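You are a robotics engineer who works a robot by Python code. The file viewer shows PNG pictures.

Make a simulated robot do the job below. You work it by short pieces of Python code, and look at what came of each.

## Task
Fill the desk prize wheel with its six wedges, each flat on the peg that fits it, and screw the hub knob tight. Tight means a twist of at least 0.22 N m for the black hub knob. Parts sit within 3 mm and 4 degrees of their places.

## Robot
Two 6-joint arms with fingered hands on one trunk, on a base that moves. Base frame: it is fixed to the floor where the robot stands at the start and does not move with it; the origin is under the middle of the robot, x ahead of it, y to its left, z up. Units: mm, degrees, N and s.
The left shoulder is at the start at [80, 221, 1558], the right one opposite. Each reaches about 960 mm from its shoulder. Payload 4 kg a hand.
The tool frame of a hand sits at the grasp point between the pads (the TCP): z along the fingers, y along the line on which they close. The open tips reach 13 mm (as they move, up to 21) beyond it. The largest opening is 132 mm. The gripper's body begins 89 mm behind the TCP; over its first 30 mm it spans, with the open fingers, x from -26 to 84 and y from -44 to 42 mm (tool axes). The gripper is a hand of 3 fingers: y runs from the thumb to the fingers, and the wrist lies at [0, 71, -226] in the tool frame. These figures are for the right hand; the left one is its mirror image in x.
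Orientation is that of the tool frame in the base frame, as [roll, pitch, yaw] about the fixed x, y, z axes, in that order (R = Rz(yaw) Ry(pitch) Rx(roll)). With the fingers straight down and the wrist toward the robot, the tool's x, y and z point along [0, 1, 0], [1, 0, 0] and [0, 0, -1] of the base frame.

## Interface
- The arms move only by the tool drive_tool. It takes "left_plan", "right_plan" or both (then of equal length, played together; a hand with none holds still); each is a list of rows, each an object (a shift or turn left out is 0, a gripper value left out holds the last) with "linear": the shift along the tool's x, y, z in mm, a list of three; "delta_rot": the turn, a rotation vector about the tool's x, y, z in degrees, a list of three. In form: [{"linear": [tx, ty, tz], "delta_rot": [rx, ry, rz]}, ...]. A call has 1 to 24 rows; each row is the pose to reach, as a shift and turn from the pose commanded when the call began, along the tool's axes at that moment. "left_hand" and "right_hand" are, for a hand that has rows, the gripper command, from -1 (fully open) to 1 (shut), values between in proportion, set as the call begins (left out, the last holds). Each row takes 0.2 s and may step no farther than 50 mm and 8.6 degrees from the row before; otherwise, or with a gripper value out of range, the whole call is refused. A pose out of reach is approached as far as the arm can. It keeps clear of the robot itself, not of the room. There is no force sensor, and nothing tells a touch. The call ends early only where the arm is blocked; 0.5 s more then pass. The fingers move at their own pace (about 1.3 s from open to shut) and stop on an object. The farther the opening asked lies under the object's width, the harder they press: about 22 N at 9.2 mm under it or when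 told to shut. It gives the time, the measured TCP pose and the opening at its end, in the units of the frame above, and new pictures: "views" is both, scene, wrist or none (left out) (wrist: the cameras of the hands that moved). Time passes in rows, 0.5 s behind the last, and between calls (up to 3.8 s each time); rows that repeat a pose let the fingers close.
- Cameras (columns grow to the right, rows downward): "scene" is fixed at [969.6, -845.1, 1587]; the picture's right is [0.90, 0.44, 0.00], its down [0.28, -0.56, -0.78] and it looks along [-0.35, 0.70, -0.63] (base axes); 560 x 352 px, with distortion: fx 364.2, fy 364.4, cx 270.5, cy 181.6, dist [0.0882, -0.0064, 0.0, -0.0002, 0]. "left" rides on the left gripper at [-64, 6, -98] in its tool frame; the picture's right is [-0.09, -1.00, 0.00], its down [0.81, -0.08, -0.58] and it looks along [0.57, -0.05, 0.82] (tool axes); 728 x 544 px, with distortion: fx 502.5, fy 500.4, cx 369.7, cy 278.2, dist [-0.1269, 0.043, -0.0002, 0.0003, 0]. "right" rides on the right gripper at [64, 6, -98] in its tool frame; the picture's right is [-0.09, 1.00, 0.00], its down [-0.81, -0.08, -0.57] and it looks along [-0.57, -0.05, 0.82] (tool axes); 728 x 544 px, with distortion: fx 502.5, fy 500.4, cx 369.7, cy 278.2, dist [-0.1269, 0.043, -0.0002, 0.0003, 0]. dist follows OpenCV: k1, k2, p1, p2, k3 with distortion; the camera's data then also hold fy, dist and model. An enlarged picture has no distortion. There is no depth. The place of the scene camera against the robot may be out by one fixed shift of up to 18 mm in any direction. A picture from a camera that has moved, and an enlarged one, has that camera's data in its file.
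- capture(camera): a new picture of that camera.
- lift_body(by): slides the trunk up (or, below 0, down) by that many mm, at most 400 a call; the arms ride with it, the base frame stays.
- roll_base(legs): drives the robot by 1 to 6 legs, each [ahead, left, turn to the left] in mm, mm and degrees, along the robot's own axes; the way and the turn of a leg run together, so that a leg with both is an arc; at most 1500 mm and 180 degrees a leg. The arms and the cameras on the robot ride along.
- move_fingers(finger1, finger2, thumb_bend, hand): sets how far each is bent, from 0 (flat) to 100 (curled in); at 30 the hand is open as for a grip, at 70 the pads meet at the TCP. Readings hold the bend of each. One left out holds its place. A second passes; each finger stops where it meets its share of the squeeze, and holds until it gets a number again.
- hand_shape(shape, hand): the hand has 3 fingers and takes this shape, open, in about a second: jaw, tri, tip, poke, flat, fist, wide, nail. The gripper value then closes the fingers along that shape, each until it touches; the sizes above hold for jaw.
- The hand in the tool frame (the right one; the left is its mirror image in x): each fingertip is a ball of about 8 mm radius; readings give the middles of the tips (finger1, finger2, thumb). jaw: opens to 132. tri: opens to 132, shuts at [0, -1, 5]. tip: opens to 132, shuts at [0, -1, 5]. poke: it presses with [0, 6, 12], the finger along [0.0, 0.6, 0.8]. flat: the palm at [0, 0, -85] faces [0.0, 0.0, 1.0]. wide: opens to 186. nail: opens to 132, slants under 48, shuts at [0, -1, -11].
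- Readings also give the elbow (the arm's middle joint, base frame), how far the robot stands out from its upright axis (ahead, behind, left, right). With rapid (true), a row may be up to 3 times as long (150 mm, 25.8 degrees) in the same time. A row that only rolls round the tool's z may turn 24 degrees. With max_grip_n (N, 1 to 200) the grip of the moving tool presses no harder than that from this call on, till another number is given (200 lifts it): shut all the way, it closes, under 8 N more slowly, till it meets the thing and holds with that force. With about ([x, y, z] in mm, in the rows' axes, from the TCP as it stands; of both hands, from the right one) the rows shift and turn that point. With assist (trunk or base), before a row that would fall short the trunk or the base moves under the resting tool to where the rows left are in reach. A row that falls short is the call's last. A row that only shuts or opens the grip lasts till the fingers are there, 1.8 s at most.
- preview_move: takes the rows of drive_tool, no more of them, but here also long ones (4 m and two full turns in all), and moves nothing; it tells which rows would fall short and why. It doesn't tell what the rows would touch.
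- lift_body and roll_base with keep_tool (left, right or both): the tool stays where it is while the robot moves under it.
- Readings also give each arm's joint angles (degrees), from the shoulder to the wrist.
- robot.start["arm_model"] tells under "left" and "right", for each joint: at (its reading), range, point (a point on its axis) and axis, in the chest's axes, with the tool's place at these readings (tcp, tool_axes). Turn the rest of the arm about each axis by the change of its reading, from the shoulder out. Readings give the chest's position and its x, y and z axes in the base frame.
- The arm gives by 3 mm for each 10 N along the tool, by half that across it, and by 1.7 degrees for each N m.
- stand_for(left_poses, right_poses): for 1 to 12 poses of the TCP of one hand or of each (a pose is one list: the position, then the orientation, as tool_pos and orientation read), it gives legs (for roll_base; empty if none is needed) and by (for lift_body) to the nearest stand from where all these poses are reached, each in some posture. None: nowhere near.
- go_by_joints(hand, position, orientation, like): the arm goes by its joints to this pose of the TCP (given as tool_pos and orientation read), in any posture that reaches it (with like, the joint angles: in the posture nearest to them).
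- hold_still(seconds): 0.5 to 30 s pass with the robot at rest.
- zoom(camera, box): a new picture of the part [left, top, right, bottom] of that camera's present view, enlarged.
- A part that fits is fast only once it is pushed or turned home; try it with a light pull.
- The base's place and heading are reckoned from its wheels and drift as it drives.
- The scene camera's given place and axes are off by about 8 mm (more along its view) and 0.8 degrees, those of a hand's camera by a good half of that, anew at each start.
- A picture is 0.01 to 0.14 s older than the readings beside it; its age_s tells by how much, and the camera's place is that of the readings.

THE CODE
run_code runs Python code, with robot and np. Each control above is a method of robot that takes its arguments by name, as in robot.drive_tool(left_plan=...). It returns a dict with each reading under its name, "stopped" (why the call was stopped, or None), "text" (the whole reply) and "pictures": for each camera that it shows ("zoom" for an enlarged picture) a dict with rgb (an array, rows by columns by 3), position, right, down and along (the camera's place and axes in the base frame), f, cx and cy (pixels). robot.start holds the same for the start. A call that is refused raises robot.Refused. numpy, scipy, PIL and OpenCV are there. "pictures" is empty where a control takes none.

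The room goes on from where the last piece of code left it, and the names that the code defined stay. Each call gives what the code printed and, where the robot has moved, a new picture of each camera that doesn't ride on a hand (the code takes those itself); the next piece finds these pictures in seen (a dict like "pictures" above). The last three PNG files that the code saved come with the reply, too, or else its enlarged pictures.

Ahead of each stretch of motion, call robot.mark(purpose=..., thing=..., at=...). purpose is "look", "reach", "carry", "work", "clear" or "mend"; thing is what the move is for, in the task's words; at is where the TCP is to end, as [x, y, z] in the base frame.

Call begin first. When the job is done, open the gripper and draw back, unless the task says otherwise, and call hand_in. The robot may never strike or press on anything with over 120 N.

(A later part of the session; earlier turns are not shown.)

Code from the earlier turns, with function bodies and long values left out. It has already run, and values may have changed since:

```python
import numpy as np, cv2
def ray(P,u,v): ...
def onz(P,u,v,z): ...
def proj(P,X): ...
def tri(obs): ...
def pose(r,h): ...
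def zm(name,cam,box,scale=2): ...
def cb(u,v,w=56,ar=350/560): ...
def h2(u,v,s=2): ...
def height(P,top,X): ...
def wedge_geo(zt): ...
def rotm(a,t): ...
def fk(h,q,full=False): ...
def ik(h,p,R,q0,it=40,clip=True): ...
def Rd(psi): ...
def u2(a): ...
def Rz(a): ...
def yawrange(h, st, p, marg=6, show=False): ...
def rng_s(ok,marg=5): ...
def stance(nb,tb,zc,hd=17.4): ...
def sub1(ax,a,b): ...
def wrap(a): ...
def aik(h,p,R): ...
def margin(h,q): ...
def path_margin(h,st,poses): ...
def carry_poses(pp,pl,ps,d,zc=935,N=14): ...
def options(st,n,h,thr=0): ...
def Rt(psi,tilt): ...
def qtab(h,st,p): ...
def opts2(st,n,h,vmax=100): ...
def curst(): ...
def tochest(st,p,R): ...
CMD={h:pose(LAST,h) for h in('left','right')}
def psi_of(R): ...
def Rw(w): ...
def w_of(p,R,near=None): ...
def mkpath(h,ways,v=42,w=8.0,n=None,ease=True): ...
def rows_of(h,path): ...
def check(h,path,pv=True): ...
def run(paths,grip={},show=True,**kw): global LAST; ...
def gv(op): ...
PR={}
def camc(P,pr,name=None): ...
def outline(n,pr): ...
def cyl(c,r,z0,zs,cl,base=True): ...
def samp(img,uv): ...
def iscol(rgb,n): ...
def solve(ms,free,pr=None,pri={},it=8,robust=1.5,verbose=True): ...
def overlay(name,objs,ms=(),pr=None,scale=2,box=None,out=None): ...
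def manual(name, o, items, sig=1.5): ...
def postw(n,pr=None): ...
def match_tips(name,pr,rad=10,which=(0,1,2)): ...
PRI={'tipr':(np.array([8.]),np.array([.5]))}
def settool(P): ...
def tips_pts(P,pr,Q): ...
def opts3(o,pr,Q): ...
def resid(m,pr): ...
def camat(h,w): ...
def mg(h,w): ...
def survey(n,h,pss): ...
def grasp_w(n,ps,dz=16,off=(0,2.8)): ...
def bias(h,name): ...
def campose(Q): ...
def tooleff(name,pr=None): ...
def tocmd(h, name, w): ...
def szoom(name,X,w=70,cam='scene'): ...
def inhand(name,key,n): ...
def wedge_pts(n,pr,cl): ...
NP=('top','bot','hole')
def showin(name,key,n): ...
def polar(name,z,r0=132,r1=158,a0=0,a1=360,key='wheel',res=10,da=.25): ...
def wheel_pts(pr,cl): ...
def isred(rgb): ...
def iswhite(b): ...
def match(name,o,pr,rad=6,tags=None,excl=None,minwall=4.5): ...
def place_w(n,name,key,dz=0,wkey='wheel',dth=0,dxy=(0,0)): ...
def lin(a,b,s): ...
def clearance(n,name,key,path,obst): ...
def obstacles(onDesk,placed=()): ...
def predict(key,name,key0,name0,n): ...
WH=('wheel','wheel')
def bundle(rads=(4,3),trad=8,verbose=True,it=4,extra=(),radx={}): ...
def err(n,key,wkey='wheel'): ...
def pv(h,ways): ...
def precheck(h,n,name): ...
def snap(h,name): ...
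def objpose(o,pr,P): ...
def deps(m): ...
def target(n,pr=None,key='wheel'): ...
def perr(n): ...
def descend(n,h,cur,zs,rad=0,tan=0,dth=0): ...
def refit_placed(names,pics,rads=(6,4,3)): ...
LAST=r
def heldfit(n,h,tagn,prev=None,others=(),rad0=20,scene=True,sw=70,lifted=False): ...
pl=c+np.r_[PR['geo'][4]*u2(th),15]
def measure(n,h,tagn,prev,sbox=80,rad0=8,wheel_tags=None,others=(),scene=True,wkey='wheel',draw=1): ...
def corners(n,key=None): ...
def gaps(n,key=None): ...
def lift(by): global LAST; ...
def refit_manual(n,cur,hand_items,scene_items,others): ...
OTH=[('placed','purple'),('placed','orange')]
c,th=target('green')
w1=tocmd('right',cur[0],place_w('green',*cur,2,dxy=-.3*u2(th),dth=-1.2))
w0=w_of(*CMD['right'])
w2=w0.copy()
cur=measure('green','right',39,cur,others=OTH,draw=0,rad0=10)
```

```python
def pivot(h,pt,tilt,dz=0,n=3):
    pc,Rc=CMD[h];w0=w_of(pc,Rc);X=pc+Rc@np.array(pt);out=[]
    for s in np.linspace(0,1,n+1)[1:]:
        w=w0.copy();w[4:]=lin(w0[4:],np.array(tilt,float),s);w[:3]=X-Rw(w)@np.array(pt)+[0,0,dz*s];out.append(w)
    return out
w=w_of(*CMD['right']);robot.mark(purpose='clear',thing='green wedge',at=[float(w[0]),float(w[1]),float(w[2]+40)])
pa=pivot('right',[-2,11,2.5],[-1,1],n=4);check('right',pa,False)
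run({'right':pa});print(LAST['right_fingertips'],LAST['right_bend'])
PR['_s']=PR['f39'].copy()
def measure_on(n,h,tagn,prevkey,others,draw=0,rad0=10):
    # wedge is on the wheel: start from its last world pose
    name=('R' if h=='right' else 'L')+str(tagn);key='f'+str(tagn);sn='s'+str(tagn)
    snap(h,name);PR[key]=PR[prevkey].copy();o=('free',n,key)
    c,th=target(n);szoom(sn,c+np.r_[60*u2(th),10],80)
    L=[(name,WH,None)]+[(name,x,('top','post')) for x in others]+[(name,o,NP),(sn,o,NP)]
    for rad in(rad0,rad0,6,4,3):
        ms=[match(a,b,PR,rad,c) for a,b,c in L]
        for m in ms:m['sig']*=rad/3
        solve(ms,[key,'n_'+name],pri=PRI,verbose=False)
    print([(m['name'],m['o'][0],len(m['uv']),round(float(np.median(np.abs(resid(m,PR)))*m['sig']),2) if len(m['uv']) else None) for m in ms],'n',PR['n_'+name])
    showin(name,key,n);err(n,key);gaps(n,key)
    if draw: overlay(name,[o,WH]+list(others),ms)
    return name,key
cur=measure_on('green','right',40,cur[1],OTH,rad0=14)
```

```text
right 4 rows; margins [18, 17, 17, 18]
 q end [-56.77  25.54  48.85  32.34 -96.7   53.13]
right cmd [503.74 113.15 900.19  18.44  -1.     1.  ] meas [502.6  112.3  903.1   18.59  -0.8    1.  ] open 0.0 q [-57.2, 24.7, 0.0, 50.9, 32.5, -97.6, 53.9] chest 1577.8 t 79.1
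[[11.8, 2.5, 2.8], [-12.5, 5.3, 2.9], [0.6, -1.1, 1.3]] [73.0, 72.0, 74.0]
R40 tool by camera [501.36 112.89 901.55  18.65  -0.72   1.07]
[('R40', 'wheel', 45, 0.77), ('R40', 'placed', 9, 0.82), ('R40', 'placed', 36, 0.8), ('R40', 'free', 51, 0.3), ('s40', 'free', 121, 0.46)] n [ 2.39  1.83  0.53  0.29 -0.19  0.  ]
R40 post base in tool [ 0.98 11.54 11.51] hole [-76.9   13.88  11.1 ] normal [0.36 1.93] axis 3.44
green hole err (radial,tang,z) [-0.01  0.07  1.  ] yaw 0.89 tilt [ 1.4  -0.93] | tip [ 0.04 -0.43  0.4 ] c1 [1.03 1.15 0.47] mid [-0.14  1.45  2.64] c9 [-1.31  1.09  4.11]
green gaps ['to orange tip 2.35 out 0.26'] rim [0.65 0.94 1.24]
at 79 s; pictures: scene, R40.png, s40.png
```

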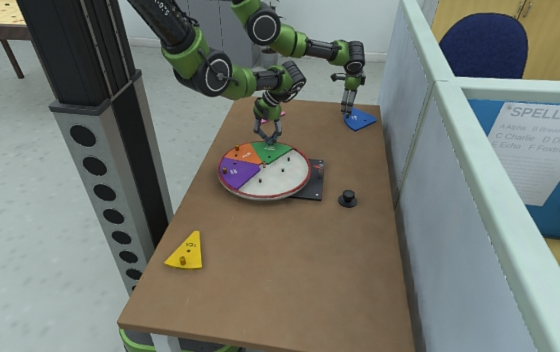

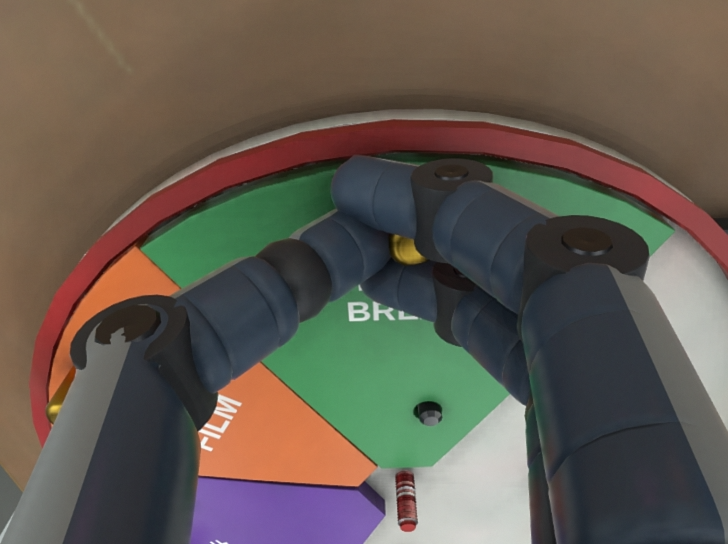

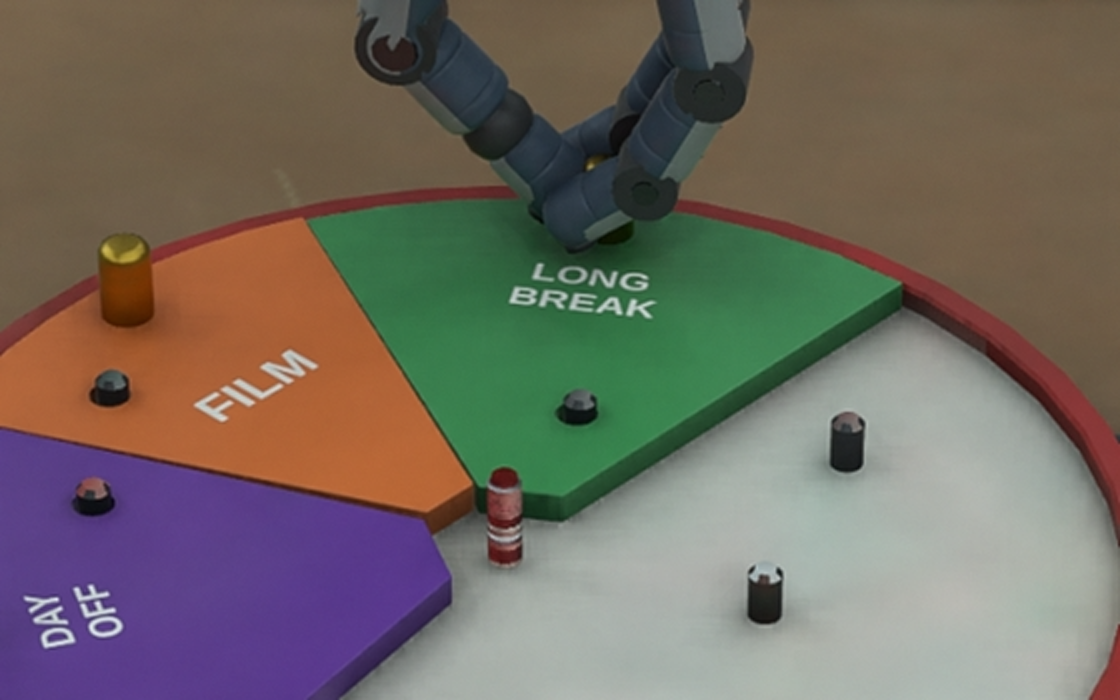

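```python
PR['p_green']=np.r_[PR['f39'][:2],PR['f39'][5]]
refit_placed(['green','orange','purple'],['s40'],rads=(7,5,4,3))
r=robot.move_fingers(finger1=50,thumb_bend=57,hand='right');LAST=r;print(r['stopped'],r['right_bend'],r['right_fingertips'])
def look(tagn,names,X=None,w=100,h=None):
    sn='s%d'%tagn;szoom(sn,np.r_[PR['wheel'][:3]] if X is None else X,w)
    if h:snap(h,('R' if h=='right' else 'L')+str(tagn))
    refit_placed(names,[sn],rads=(8,6,4,3,3))
look(41,['green','orange','purple'],np.r_[PR['wheel'][:2]+[-20,30],885],90,'right')
```

```text
[('s40', 63)] green hole err (radial,tang,z) [-0.39  0.68  0.  ] yaw 1.22 tilt [0. 0.] | tip [-0.33 -0.01  0.  ] c1 [1.03 2.17 0.  ] mid [-0.56  2.61  0.  ] c9 [-2.15  2.14  0.  ]
[('s40', 53)] orange hole err (radial,tang,z) [-0.05  1.08  0.  ] yaw 1.00 tilt [0. 0.] | tip [ 0.55 -0.43  0.  ] c1 [1.42 1.48 0.  ] mid [0.4 1.7 0. ] c9 [-0.62  1.47  0.  ]
[('s40', 34)] purple hole err (radial,tang,z) [-0.91 -0.41  0.  ] yaw 0.39 tilt [0. 0.] | tip [-1.1 -0.9  0. ] c1 [-0.6  -0.24  0.  ] mid [-1.19 -0.05  0.  ] c9 [-1.77 -0.24  0.  ]
None [55.0, 77.0, 56.0] [[12.2, 33.1, 7.4], [-12.2, -5.5, -1.5], [-0.8, -32.2, 3.2]]
R41 tool by camera [502.27 110.93 903.67  18.59  -1.02   1.13]
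[('s41', 62)] green hole err (radial,tang,z) [-1.07  0.04  0.  ] yaw -3.76 tilt [0. 0.] | tip [-1.19  2.19  0.  ] c1 [-5.66 -4.34  0.  ] mid [-0.81 -5.92  0.  ] c9 [ 4.14 -4.66  0.  ]
[('s41', 62)] orange hole err (radial,tang,z) [0.5  0.84 0.  ] yaw 0.37 tilt [0. 0.] | tip [0.72 0.28 0.  ] c1 [1.04 0.98 0.  ] mid [0.67 1.06 0.  ] c9 [0.3  0.98 0.  ]
[('s41', 86)] purple hole err (radial,tang,z) [-0.66 -0.71  0.  ] yaw 0.22 tilt [0. 0.] | tip [-0.77 -0.98  0.  ] c1 [-0.49 -0.61  0.  ] mid [-0.82 -0.5   0.  ] c9 [-1.15 -0.61  0.  ]
at 81 s; pictures: scene, s41.png, R41.png
```

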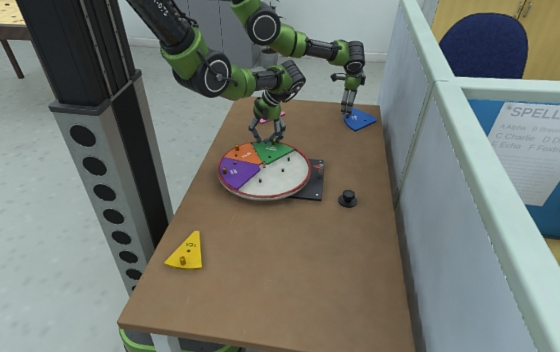

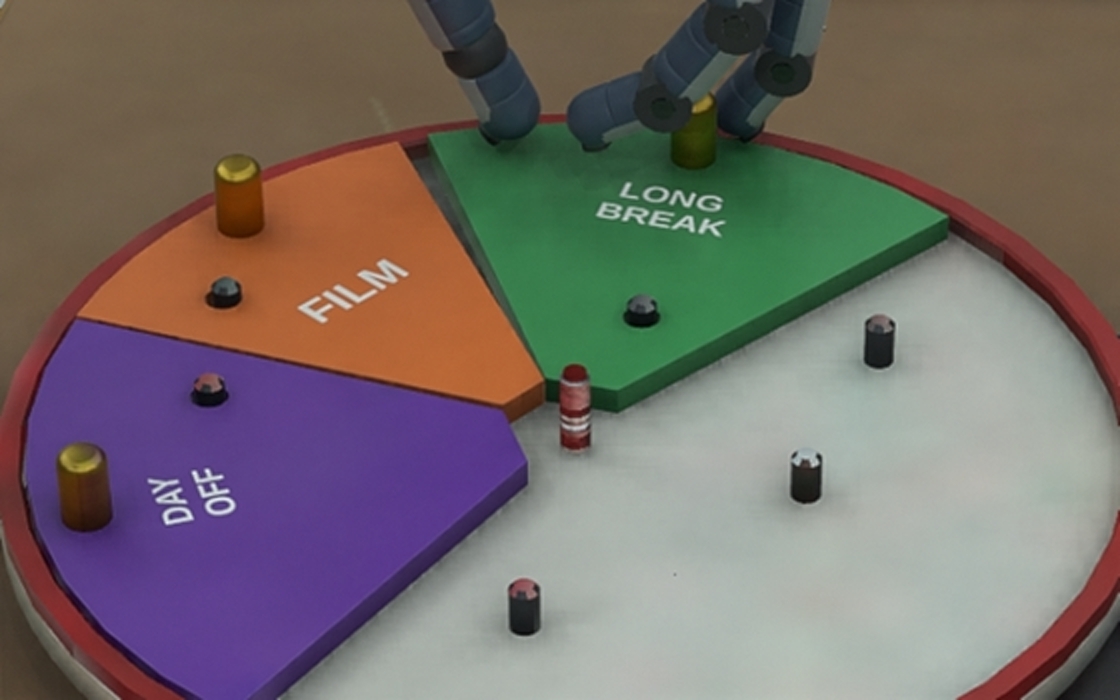

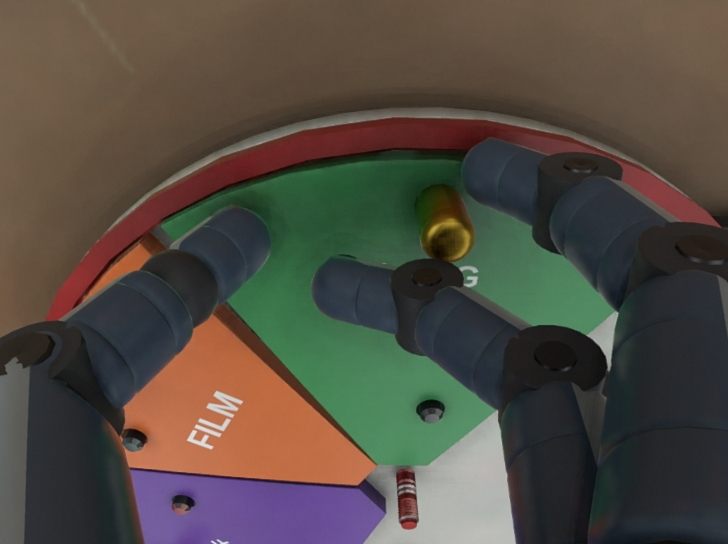

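```python
robot.mark(purpose='mend',thing='green wedge',at=[float(x) for x in pl])
w0=w_of(*CMD['right']);w1=w0.copy();w1[:3]+=-2.0*CMD['right'][1][:,0];w1[2]+=6;w1[4:]=0
run({'right':[lin(w0,w1,.6),w1,w1]},grip={'right':gv(50)});print(LAST['right_fingertips'])
def handfit(name,objs,rads=(12,8,4,3)):
    for rad in rads:
        ms=[match(name,x,PR,rad,None if x[0]=='wheel' else ('top','post')) for x in objs]
        for m in ms:m['sig']*=rad/3
        solve(ms,['n_'+name],pri=PRI,verbose=False)
    print([(m['o'][1],len(m['uv']),round(float(np.median(np.abs(resid(m,PR)))*m['sig']),2) if len(m['uv']) else None) for m in ms],'n',PR['n_'+name]);return ms
def ppost(n): t,R=objpose(('placed',n),PR,None);return t+R@[PR['geo'][4],0,0]
look(42,['green','orange','purple'],np.r_[PR['wheel'][:2]+[-20,30],885],90,'right')
O3=[WH]+[('placed',n) for n in('green','orange','purple')]
ms=handfit('R42',O3);p,R=tooleff('R42');print('post in tool',R.T@(ppost('green')-p));overlay('R42',O3,ms)
```

```text
right cmd [504.37 111.25 906.16  18.44   0.     0.  ] meas [501.4 110.3 908.7  18.5   0.2   0.1] open 50.0 q [-57.0, 24.9, 0.0, 51.4, 33.0, -99.3, 54.8] chest 1577.7 t 81.5
[[11.6, 32.9, 5.1], [-11.6, 34.0, 5.1], [-0.3, -34.3, 3.6]]
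R42 tool by camera [501.61 110.61 906.48  18.56   0.19   0.3 ]
[('s42', 64)] green hole err (radial,tang,z) [-0.37 -0.74  0.  ] yaw -3.37 tilt [0. 0.] | tip [-0.48  1.19  0.  ] c1 [-4.46 -4.67  0.  ] mid [-0.12 -6.06  0.  ] c9 [ 4.3  -4.93  0.  ]
[('s42', 62)] orange hole err (radial,tang,z) [0.5  0.84 0.  ] yaw 0.37 tilt [0. 0.] | tip [0.72 0.28 0.  ] c1 [1.04 0.98 0.  ] mid [0.67 1.06 0.  ] c9 [0.29 0.98 0.  ]
[('s42', 86)] purple hole err (radial,tang,z) [-0.66 -0.71  0.  ] yaw 0.24 tilt [0. 0.] | tip [-0.77 -1.    0.  ] c1 [-0.47 -0.61  0.  ] mid [-0.82 -0.49  0.  ] c9 [-1.17 -0.61  0.  ]
[('wheel', 50, 0.41), ('green', 59, 0.18), ('orange', 51, 0.07), ('purple', 22, 0.61)] n [0.63 0.79 0.09 0.07 0.03 0.08]
post in tool [ 2.14 19.94 18.69]
at 82 s; pictures: scene, s42.png, R42.png, ov_R42.png
```

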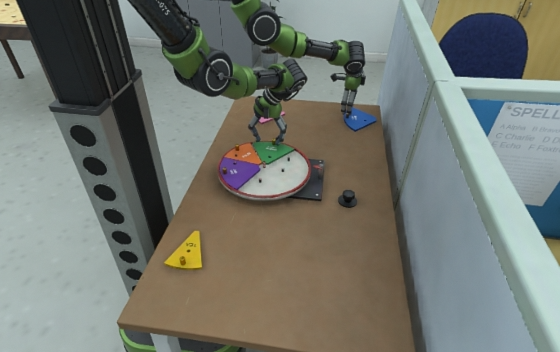

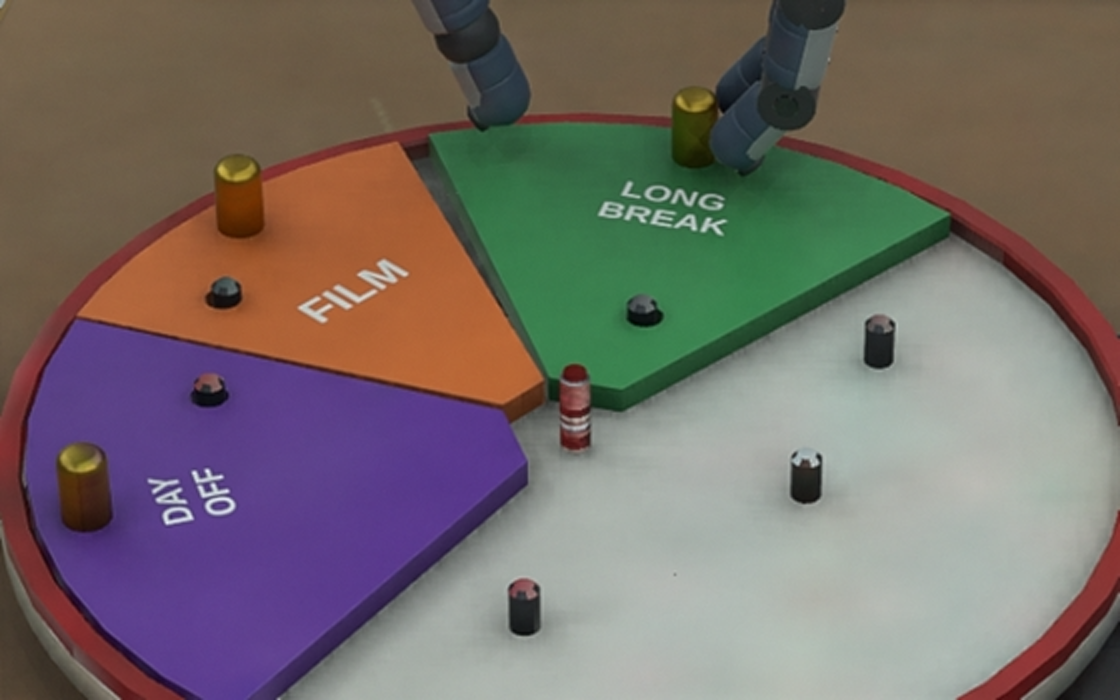

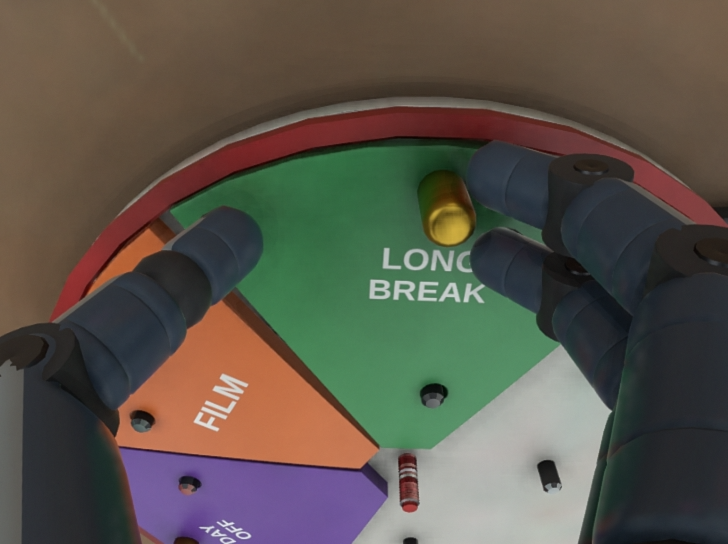

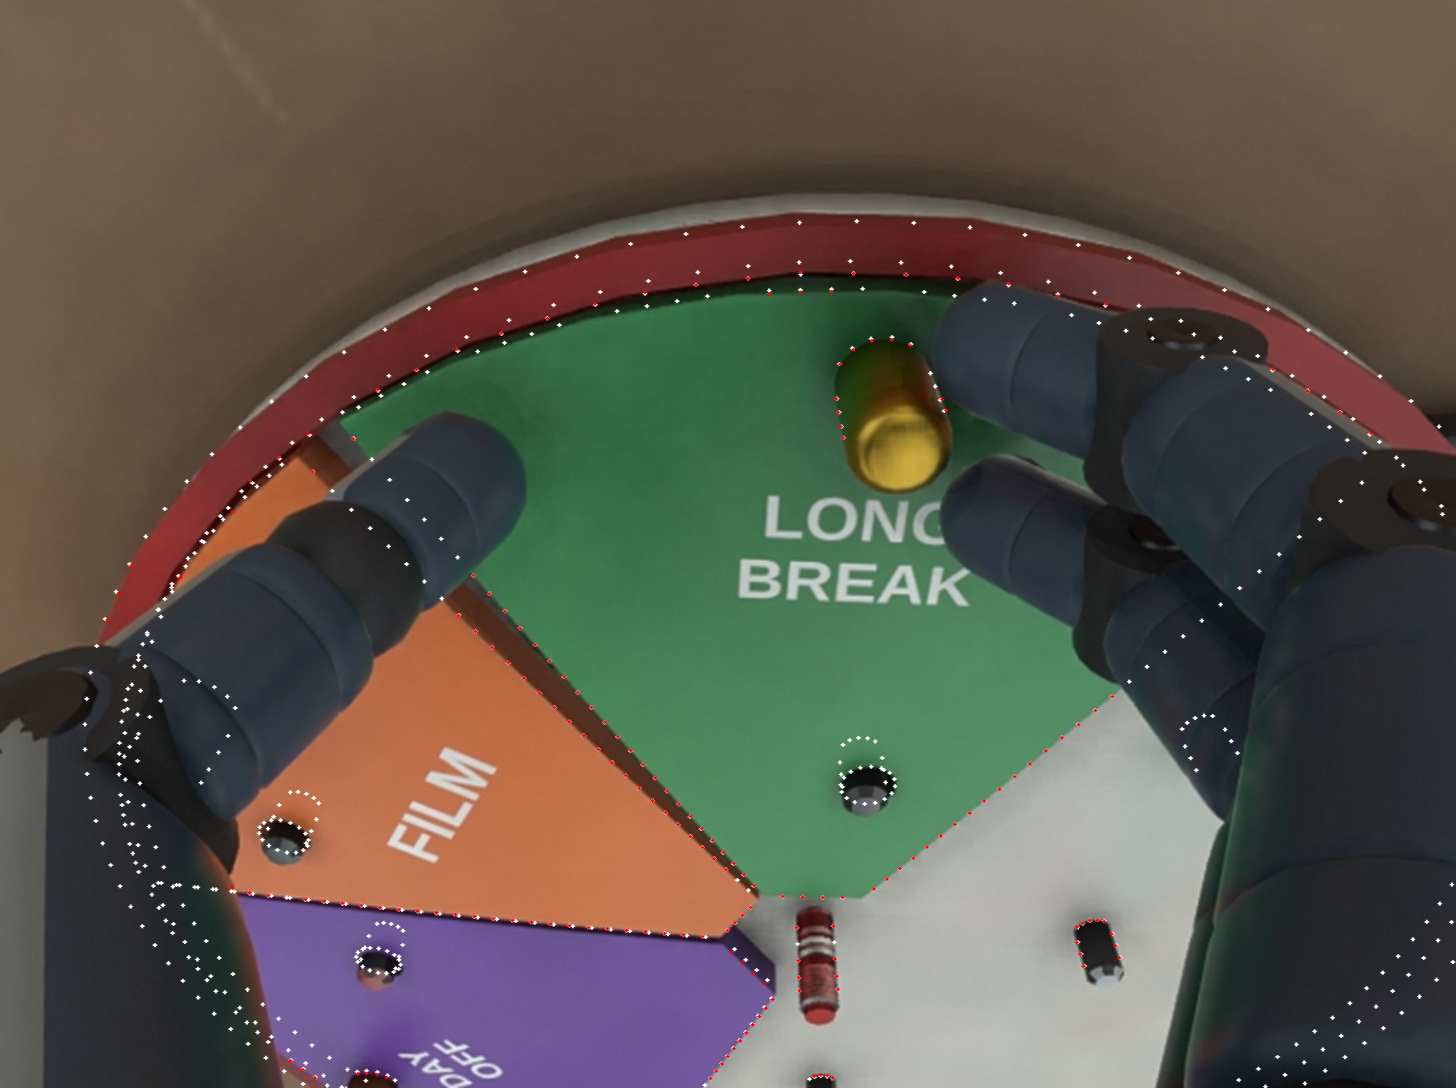

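```python
def vpush(n,h,name,rad=.4,tan=.3,dz=17,vy=None):
    p,R=tooleff(name);c,th=target(n);tips=np.array(LAST[h+'_fingertips']);vy=vy or tips[:2,1].mean()-7.6
    goal=c[:2]+(PR['geo'][4]+rad)*u2(th)+tan*u2(th+90);now=ppost(n)[:2];ps=psi_of(R)
    mk=lambda q,back:tocmd(h,name,np.r_[q-(vy-back)*u2(ps),c[2]+dz,ps])
    return [mk(now,1.5),mk(lin(now,goal,.4),0),mk(lin(now,goal,.8),0),mk(goal,0)]
pa=vpush('green','right','R42');print(np.array(pa))
run({'right':pa})
PR['p_green']=np.r_[PR['wheel'][:2]-.8*u2(th+90),th+.3]
look(43,['green','orange'],np.r_[PR['wheel'][:2]+[-20,30],885],90,'right');gaps('green')
```

```text
[[499.43 111.98 904.44  18.44  -0.11  -0.36]
 [495.79 111.14 904.44  18.44  -0.11  -0.36]
 [493.57 110.79 904.44  18.44  -0.11  -0.36]
 [492.45 110.61 904.44  18.44  -0.11  -0.36]]
right cmd [492.45 110.61 904.44  18.44  -0.11  -0.36] meas [489.5 109.8 906.2  18.5   0.1  -0.3] open 50.1 q [-58.4, 24.4, 0.0, 51.8, 33.2, -98.9, 56.3] chest 1577.8 t 82.8
R43 tool by camera [488.51 108.99 906.21  18.57   0.2   -0.26]
[('s43', 66)] green hole err (radial,tang,z) [-0.11  0.86  0.  ] yaw 0.76 tilt [0. 0.] | tip [-0.07  0.43  0.  ] c1 [0.78 1.79 0.  ] mid [-0.21  2.07  0.  ] c9 [-1.21  1.77  0.  ]
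[('s43', 62)] orange hole err (radial,tang,z) [0.47 0.89 0.  ] yaw 0.44 tilt [0. 0.] | tip [0.74 0.22 0.  ] c1 [1.13 1.06 0.  ] mid [0.68 1.16 0.  ] c9 [0.22 1.06 0.  ]
green gaps ['to orange tip 1.40 out 0.73'] rim [1.2  1.12 0.98]
at 83 s; pictures: scene, s43.png, R43.png
```

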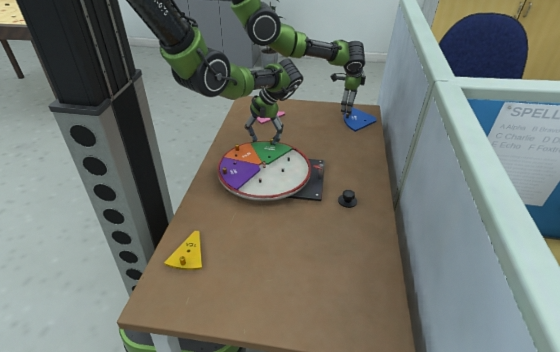

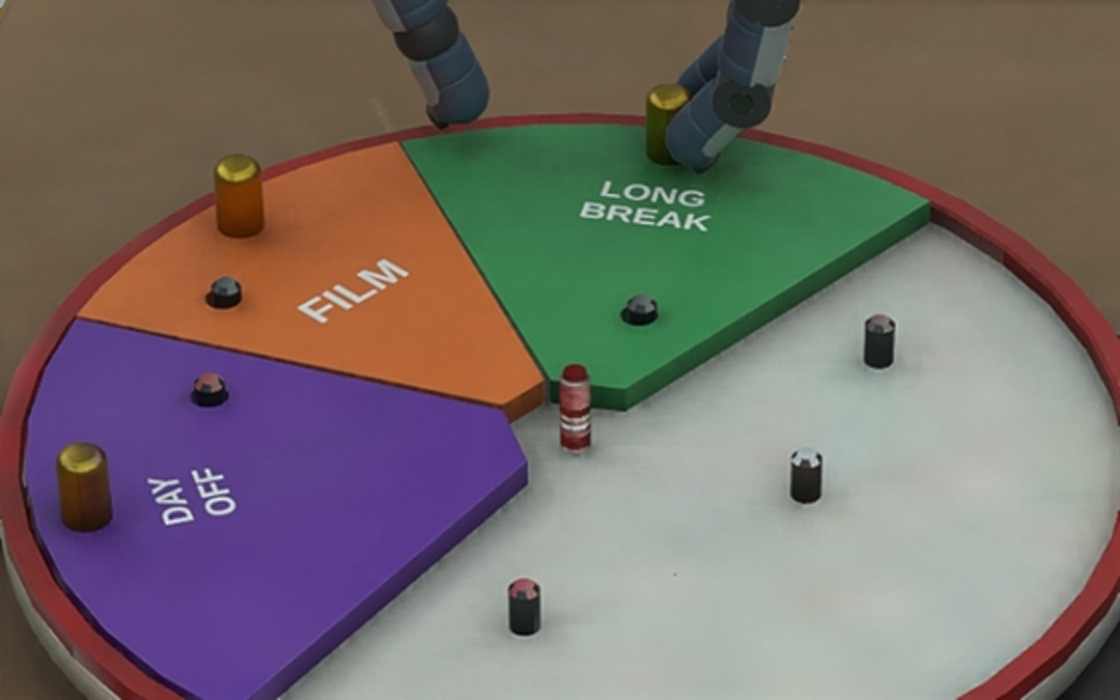

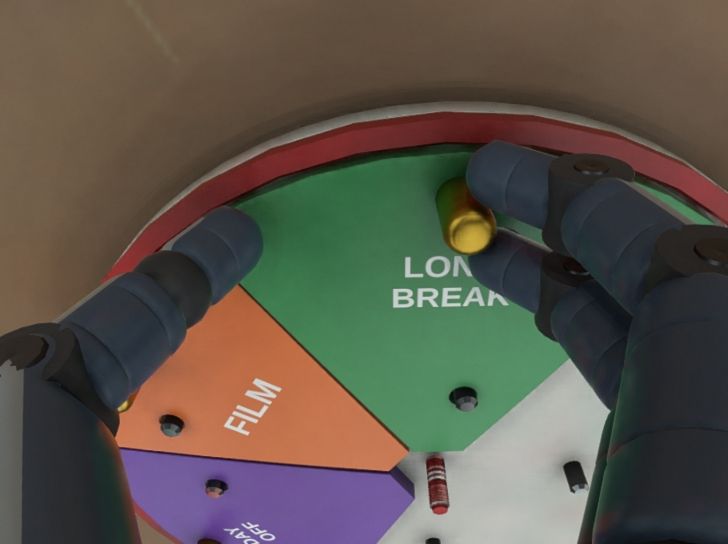

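```python
w=w_of(*CMD['right']);up=w.copy();up[:2]+=4*u2(w[3]);up[2]=930
g=grasp_w('yellow',-97,45,off=(0,3))
paR=mkpath('right',[up,[560,30,945,-5],[665,-210,940,-60],[620,-390,920,-92],g],v=44,w=8.2);check('right',paR)
gp=grasp_w('pink',-4,40,off=(0,3))
paL=mkpath('left',[[540,420,920,-50],gp],v=36,w=7.5);check('left',paL)
```

```text
right 18 rows; margins [12, 10, 10, 11, 12, 13, 15, 16, 16, 17, 18, 18, 18, 16, 15, 13, 11, 9]
 q end [  69.4   -33.47  110.05   28.33 -105.23   45.93]
right hand would fall short: row 16, 17, 18 (row 16: the arm would meet the robot's body; short by 39.0 mm and 4.0 degrees; another posture of the arm reaches the last pose; with assist the robot looks for a place from which the rows are in reach)
right fingertips at the last pose, as now bent (base frame): [[538.0, -447.0, 898.0], [514.0, -445.0, 899.0], [534.0, -379.0, 901.0]]
left 13 rows; margins [50, 52, 46, 41, 36, 32, 28, 25, 22, 19, 17, 16, 16]
 q end [ 45.43 -12.9   95.87 -36.96 -98.75 -67.81]
every row is in reach
left fingertips at the last pose, as now bent (base frame): [[382.0, 302.0, 894.0], [384.0, 326.0, 894.0], [324.0, 319.0, 895.0]]
at 83 s; pictures: scene
```

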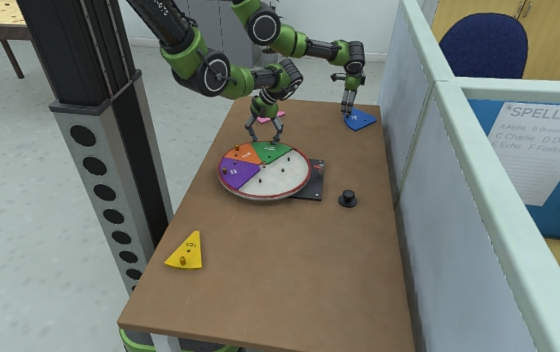

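```python
for ps in(-100,-95,-90,-85,-80,-75):
  for via in([700,-430,915],[640,-460,900]):
    ways=[up,[560,30,945,-5],[680,-210,940,-60],via+[ps],grasp_w('yellow',ps,36,off=(0,3)),grasp_w('yellow',ps,16,off=(0,3))]
    print(ps,via,mg('right',ways[-1]),pv('right',ways)[:110])
```

```text
-100 [700, -430, 915] (14.7, array([  70.,  -32.,  104.,   29., -100.,   45.])) every row is in reach
-100 [640, -460, 900] (14.7, array([  70.,  -32.,  104.,   29., -100.,   45.])) every row is in reach
-95 [700, -430, 915] (12.9, array([  69.,  -32.,  104.,   27., -102.,   43.])) every row is in reach
-95 [640, -460, 900] (12.9, array([  69.,  -32.,  104.,   27., -102.,   43.])) every row is in reach
-90 [700, -430, 915] (11.2, array([  67.,  -31.,  104.,   26., -104.,   40.])) every row is in reach
-90 [640, -460, 900] (11.2, array([  67.,  -31.,  104.,   26., -104.,   40.])) every row is in reach
-85 [700, -430, 915] (9.6, array([  65.,  -31.,  103.,   24., -105.,   37.])) every row is in reach
-85 [640, -460, 900] (9.6, array([  65.,  -31.,  103.,   24., -105.,   37.])) every row is in reach
-80 [700, -430, 915] (8.2, array([  64.,  -30.,  103.,   22., -107.,   34.])) every row is in reach
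-80 [640, -460, 900] (8.2, array([  64.,  -30.,  103.,   22., -107.,   34.])) every row is in reach
-75 [700, -430, 915] (6.9, array([  62.,  -30.,  103.,   20., -108.,   31.])) every row is in reach
-75 [640, -460, 900] (6.9, array([  62.,  -30.,  103.,   20., -108.,   31.])) every row is in reach
at 83 s; pictures: scene
```

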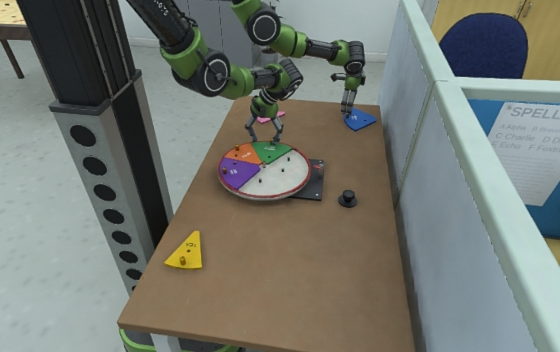

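```python
def pvp(h,pa): return robot.preview_move(**{h+'_plan':rows_of(h,pa)})['text'].split('\n')[0]
for ps in(-95,-85,-78):
  for via in([670,-430,912],[640,-480,905]):
    g=grasp_w('yellow',ps,36,off=(0,3))
    pa=mkpath('right',[up,[560,30,945,-5],[690,-220,940,-55],via+[ps],g],v=46,w=8.2)+[grasp_w('yellow',ps,16,off=(0,3))]
    print(ps,via,len(pa),pvp('right',pa)[:130],[tuple(mg('right',x)[1][:2].astype(int).tolist()) for x in pa[-7:]])
```

```text
Traceback (most recent call last):
  File "code88", line 7, in <module>
    print(ps,via,len(pa),pvp('right',pa)[:130],[tuple(mg('right',x)[1][:2].astype(int).tolist()) for x in pa[-7:]])
                         ~~~^^^^^^^^^^^^
  File "code88", line 2, in pvp
    def pvp(h,pa): return robot.preview_move(**{h+'_plan':rows_of(h,pa)})['text'].split('\n')[0]
                                                          ~~~~~~~^^^^^^
  File "code21", line 28, in rows_of
    rows.append(dict(linear=[float(a) for a in R0.T@(x[:3]-p0)],delta_rot=[float(a) for a in Rot.from_matrix(R0.T@Rw(x)).as_rotvec(degrees=True)]))
                                                                                                                  ~~^^^
  File "code21", line 6, in Rw
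    return Rd(w[3])@Rot.from_rotvec([w[4],w[5],0],degrees=True).as_matrix()
                                     ~^^^
IndexError: index 4 is out of bounds for axis 0 with size 4
at 83 s; pictures: none, as the robot has not moved
```

```python
def pad(x): return np.r_[np.array(x,float),np.zeros(6-len(x))]
for ps in(-95,-85,-78):
  for via in([670,-430,912],[640,-480,905]):
    g=grasp_w('yellow',ps,36,off=(0,3))
    pa=mkpath('right',[up,[560,30,945,-5],[690,-220,940,-55],via+[ps],g],v=46,w=8.2)+[pad(grasp_w('yellow',ps,16,off=(0,3)))]
    print(ps,via,len(pa),pvp('right',pa)[:130],[tuple(mg('right',x)[1][:2].astype(int).tolist()) for x in pa[-7:]])
```

```text
-95 [670, -430, 912] 20 every row is in reach [(34, -16), (44, -16), (51, -19), (56, -25), (64, -30), (69, -33), (69, -32)]
-95 [640, -480, 905] 21 every row is in reach [(44, -16), (54, -15), (62, -17), (65, -23), (68, -29), (69, -33), (69, -32)]
-85 [670, -430, 912] 20 every row is in reach [(34, -15), (43, -15), (49, -18), (55, -23), (61, -29), (65, -32), (65, -31)]
-85 [640, -480, 905] 21 every row is in reach [(43, -15), (53, -14), (60, -16), (63, -22), (65, -28), (65, -32), (65, -31)]
-78 [670, -430, 912] 20 every row is in reach [(33, -14), (42, -14), (48, -17), (53, -23), (59, -28), (63, -31), (63, -30)]
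-78 [640, -480, 905] 21 every row is in reach [(42, -14), (51, -13), (58, -15), (61, -21), (63, -27), (63, -31), (63, -30)]
at 83 s; pictures: scene
```

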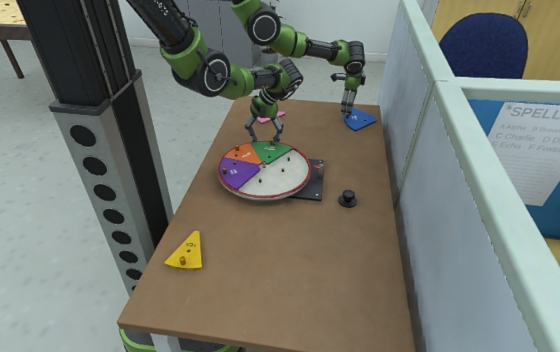

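```python
g=grasp_w('yellow',-90,40,off=(0,3))
paR=mkpath('right',[up,[560,30,945,-5],[690,-220,940,-55],[670,-435,912,-90],g],v=46,w=8.2);print(pvp('right',paR))
robot.mark(purpose='clear',thing='green wedge',at=[float(x) for x in g[:3]])
run({'right':paR},grip={'right':gv(46)})
robot.mark(purpose='reach',thing='pink wedge',at=[float(x) for x in grasp_w('pink',-4)[:3]])
run({'left':paL})
look(44,['green','orange','purple']);gaps('green');gaps('orange')
precheck('left','pink','L44')
```

```text
every row is in reach
right cmd [ 532.1  -412.49  898.09  -90.      0.      0.  ] meas [ 531.2 -413.1  900.5  -89.7    0.    -0.2] open 45.3 q [68.6, -32.8, 0.0, 109.4, 25.3, -108.1, 40.2] chest 1577.2 t 87.9
left cmd [355.17 316.62 898.09  -4.     0.     0.  ] meas [355.4 316.3 899.8  -4.1  -0.1   0.1] open 42.8 q [45.9, -13.3, 0.0, 96.5, -36.9, -98.5, -68.4] chest 1577.8 t 90.9
[('s44', 69)] green hole err (radial,tang,z) [-0.14  0.73  0.  ] yaw 0.95 tilt [0. 0.] | tip [-0.09  0.2   0.  ] c1 [0.96 1.88 0.  ] mid [-0.27  2.23  0.  ] c9 [-1.5   1.86  0.  ]
[('s44', 62)] orange hole err (radial,tang,z) [0.47 0.86 0.  ] yaw 0.43 tilt [0. 0.] | tip [0.72 0.2  0.  ] c1 [1.11 1.03 0.  ] mid [0.66 1.13 0.  ] c9 [0.22 1.03 0.  ]
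[('s44', 88)] purple hole err (radial,tang,z) [-0.66 -0.67  0.  ] yaw 0.24 tilt [0. 0.] | tip [-0.78 -0.97  0.  ] c1 [-0.48 -0.57  0.  ] mid [-0.83 -0.45  0.  ] c9 [-1.18 -0.57  0.  ]
green gaps ['to orange tip 1.54 out 0.46'] rim [1.1  1.18 1.18]
orange gaps ['to purple tip 0.27 out -0.14', 'to green tip 1.53 out 0.45'] rim [0.34 0.26 0.29]
L44 tool by camera [355.86 314.58 897.71  -4.15  -0.19   0.02]
93 post base in tool [ 0.25  3.34 40.56] n [ 1.09  1.87  0.26 -0.07  0.    0.1 ] [[-12.3, 29.7, 5.0], [11.7, 29.2, 4.8], [0.0, -30.3, 4.4]]
at 91 s; pictures: scene, s44.png, L44.png, ov_L44.png
```

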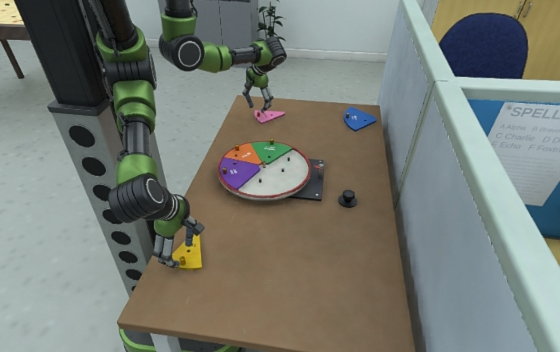

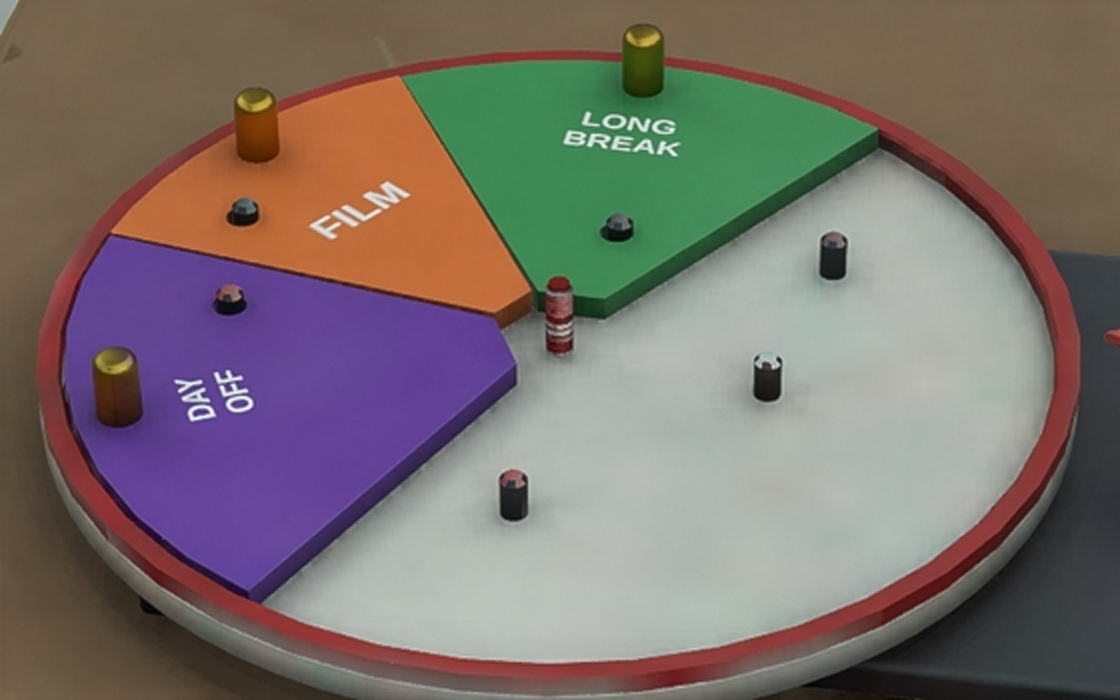

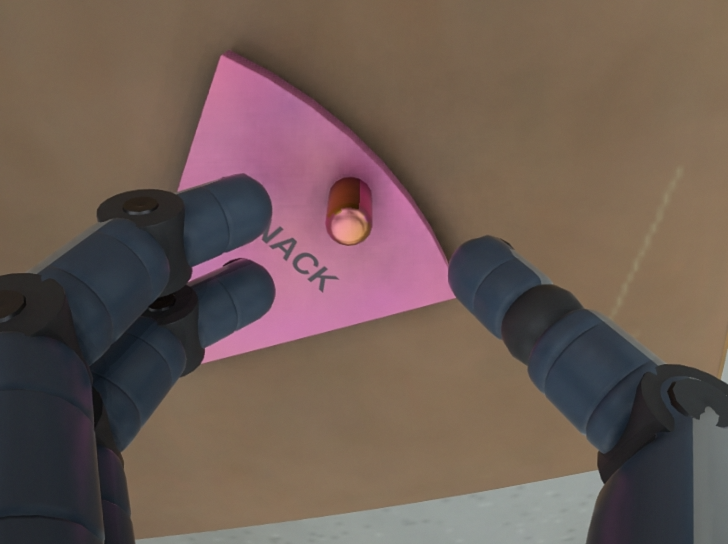

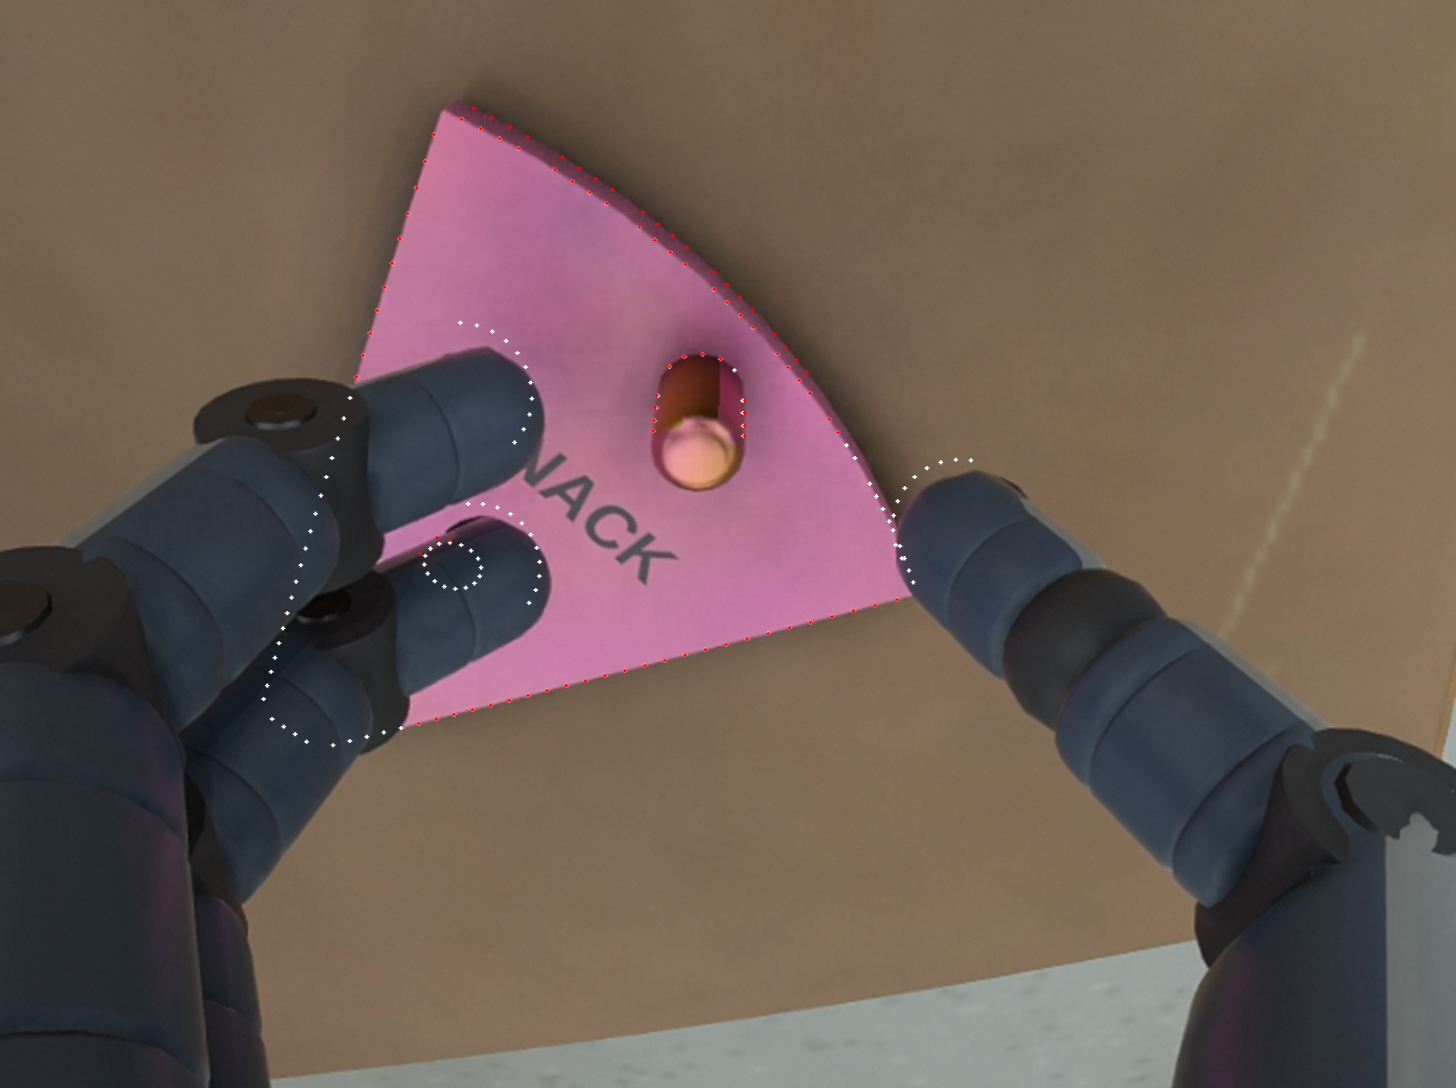

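```python
w2=tocmd('left','L44',grasp_w('pink',-4,16,off=(0,3)))
pa=mkpath('left',[w2],v=10,w=5);run({'left':pa})
run({'left':[pa[-1]]},grip={'left':1});print(LAST['left_fingertips'],LAST['left_bend'])
cur=heldfit('pink','left',45,rad0=25,sw=70)
```

```text
left cmd [355.61 316.89 873.54  -3.77   0.12  -0.09] meas [355.  317.2 874.   -3.8   0.    0. ] open 42.8 q [46.0, -11.9, 0.0, 91.0, -36.6, -95.6, -65.7] chest 1577.8 t 92.1
left cmd [355.61 316.89 873.54  -3.77   0.12  -0.09] meas [355.  317.3 873.8  -3.8   0.    0. ] open 1.4 q [46.0, -11.9, 0.0, 90.9, -36.6, -95.5, -65.7] chest 1577.8 t 94.8
[[-12.1, 2.8, 3.4], [12.3, 1.0, 2.3], [-0.5, -5.8, 0.7]] [72.0, 73.0, 76.0]
L45 tool by camera [355.4  316.93 872.96  -3.72   0.03  -0.13]
[('L45', 'free', 54, 0.06), ('s45', 'free', 131, 0.1)] n [ 0.22  0.58 -0.28 -0.1   0.03 -0.01] [ 459.22  398.95  857.98   -1.64   -1.45 -139.45]
L45 post base in tool [-0.61  7.65 12.43] hole [33.65 48.48 13.82] normal [-0.2   2.13] axis -134.26
at 95 s; pictures: scene, L45.png, s45.png, ov_L45.png
```

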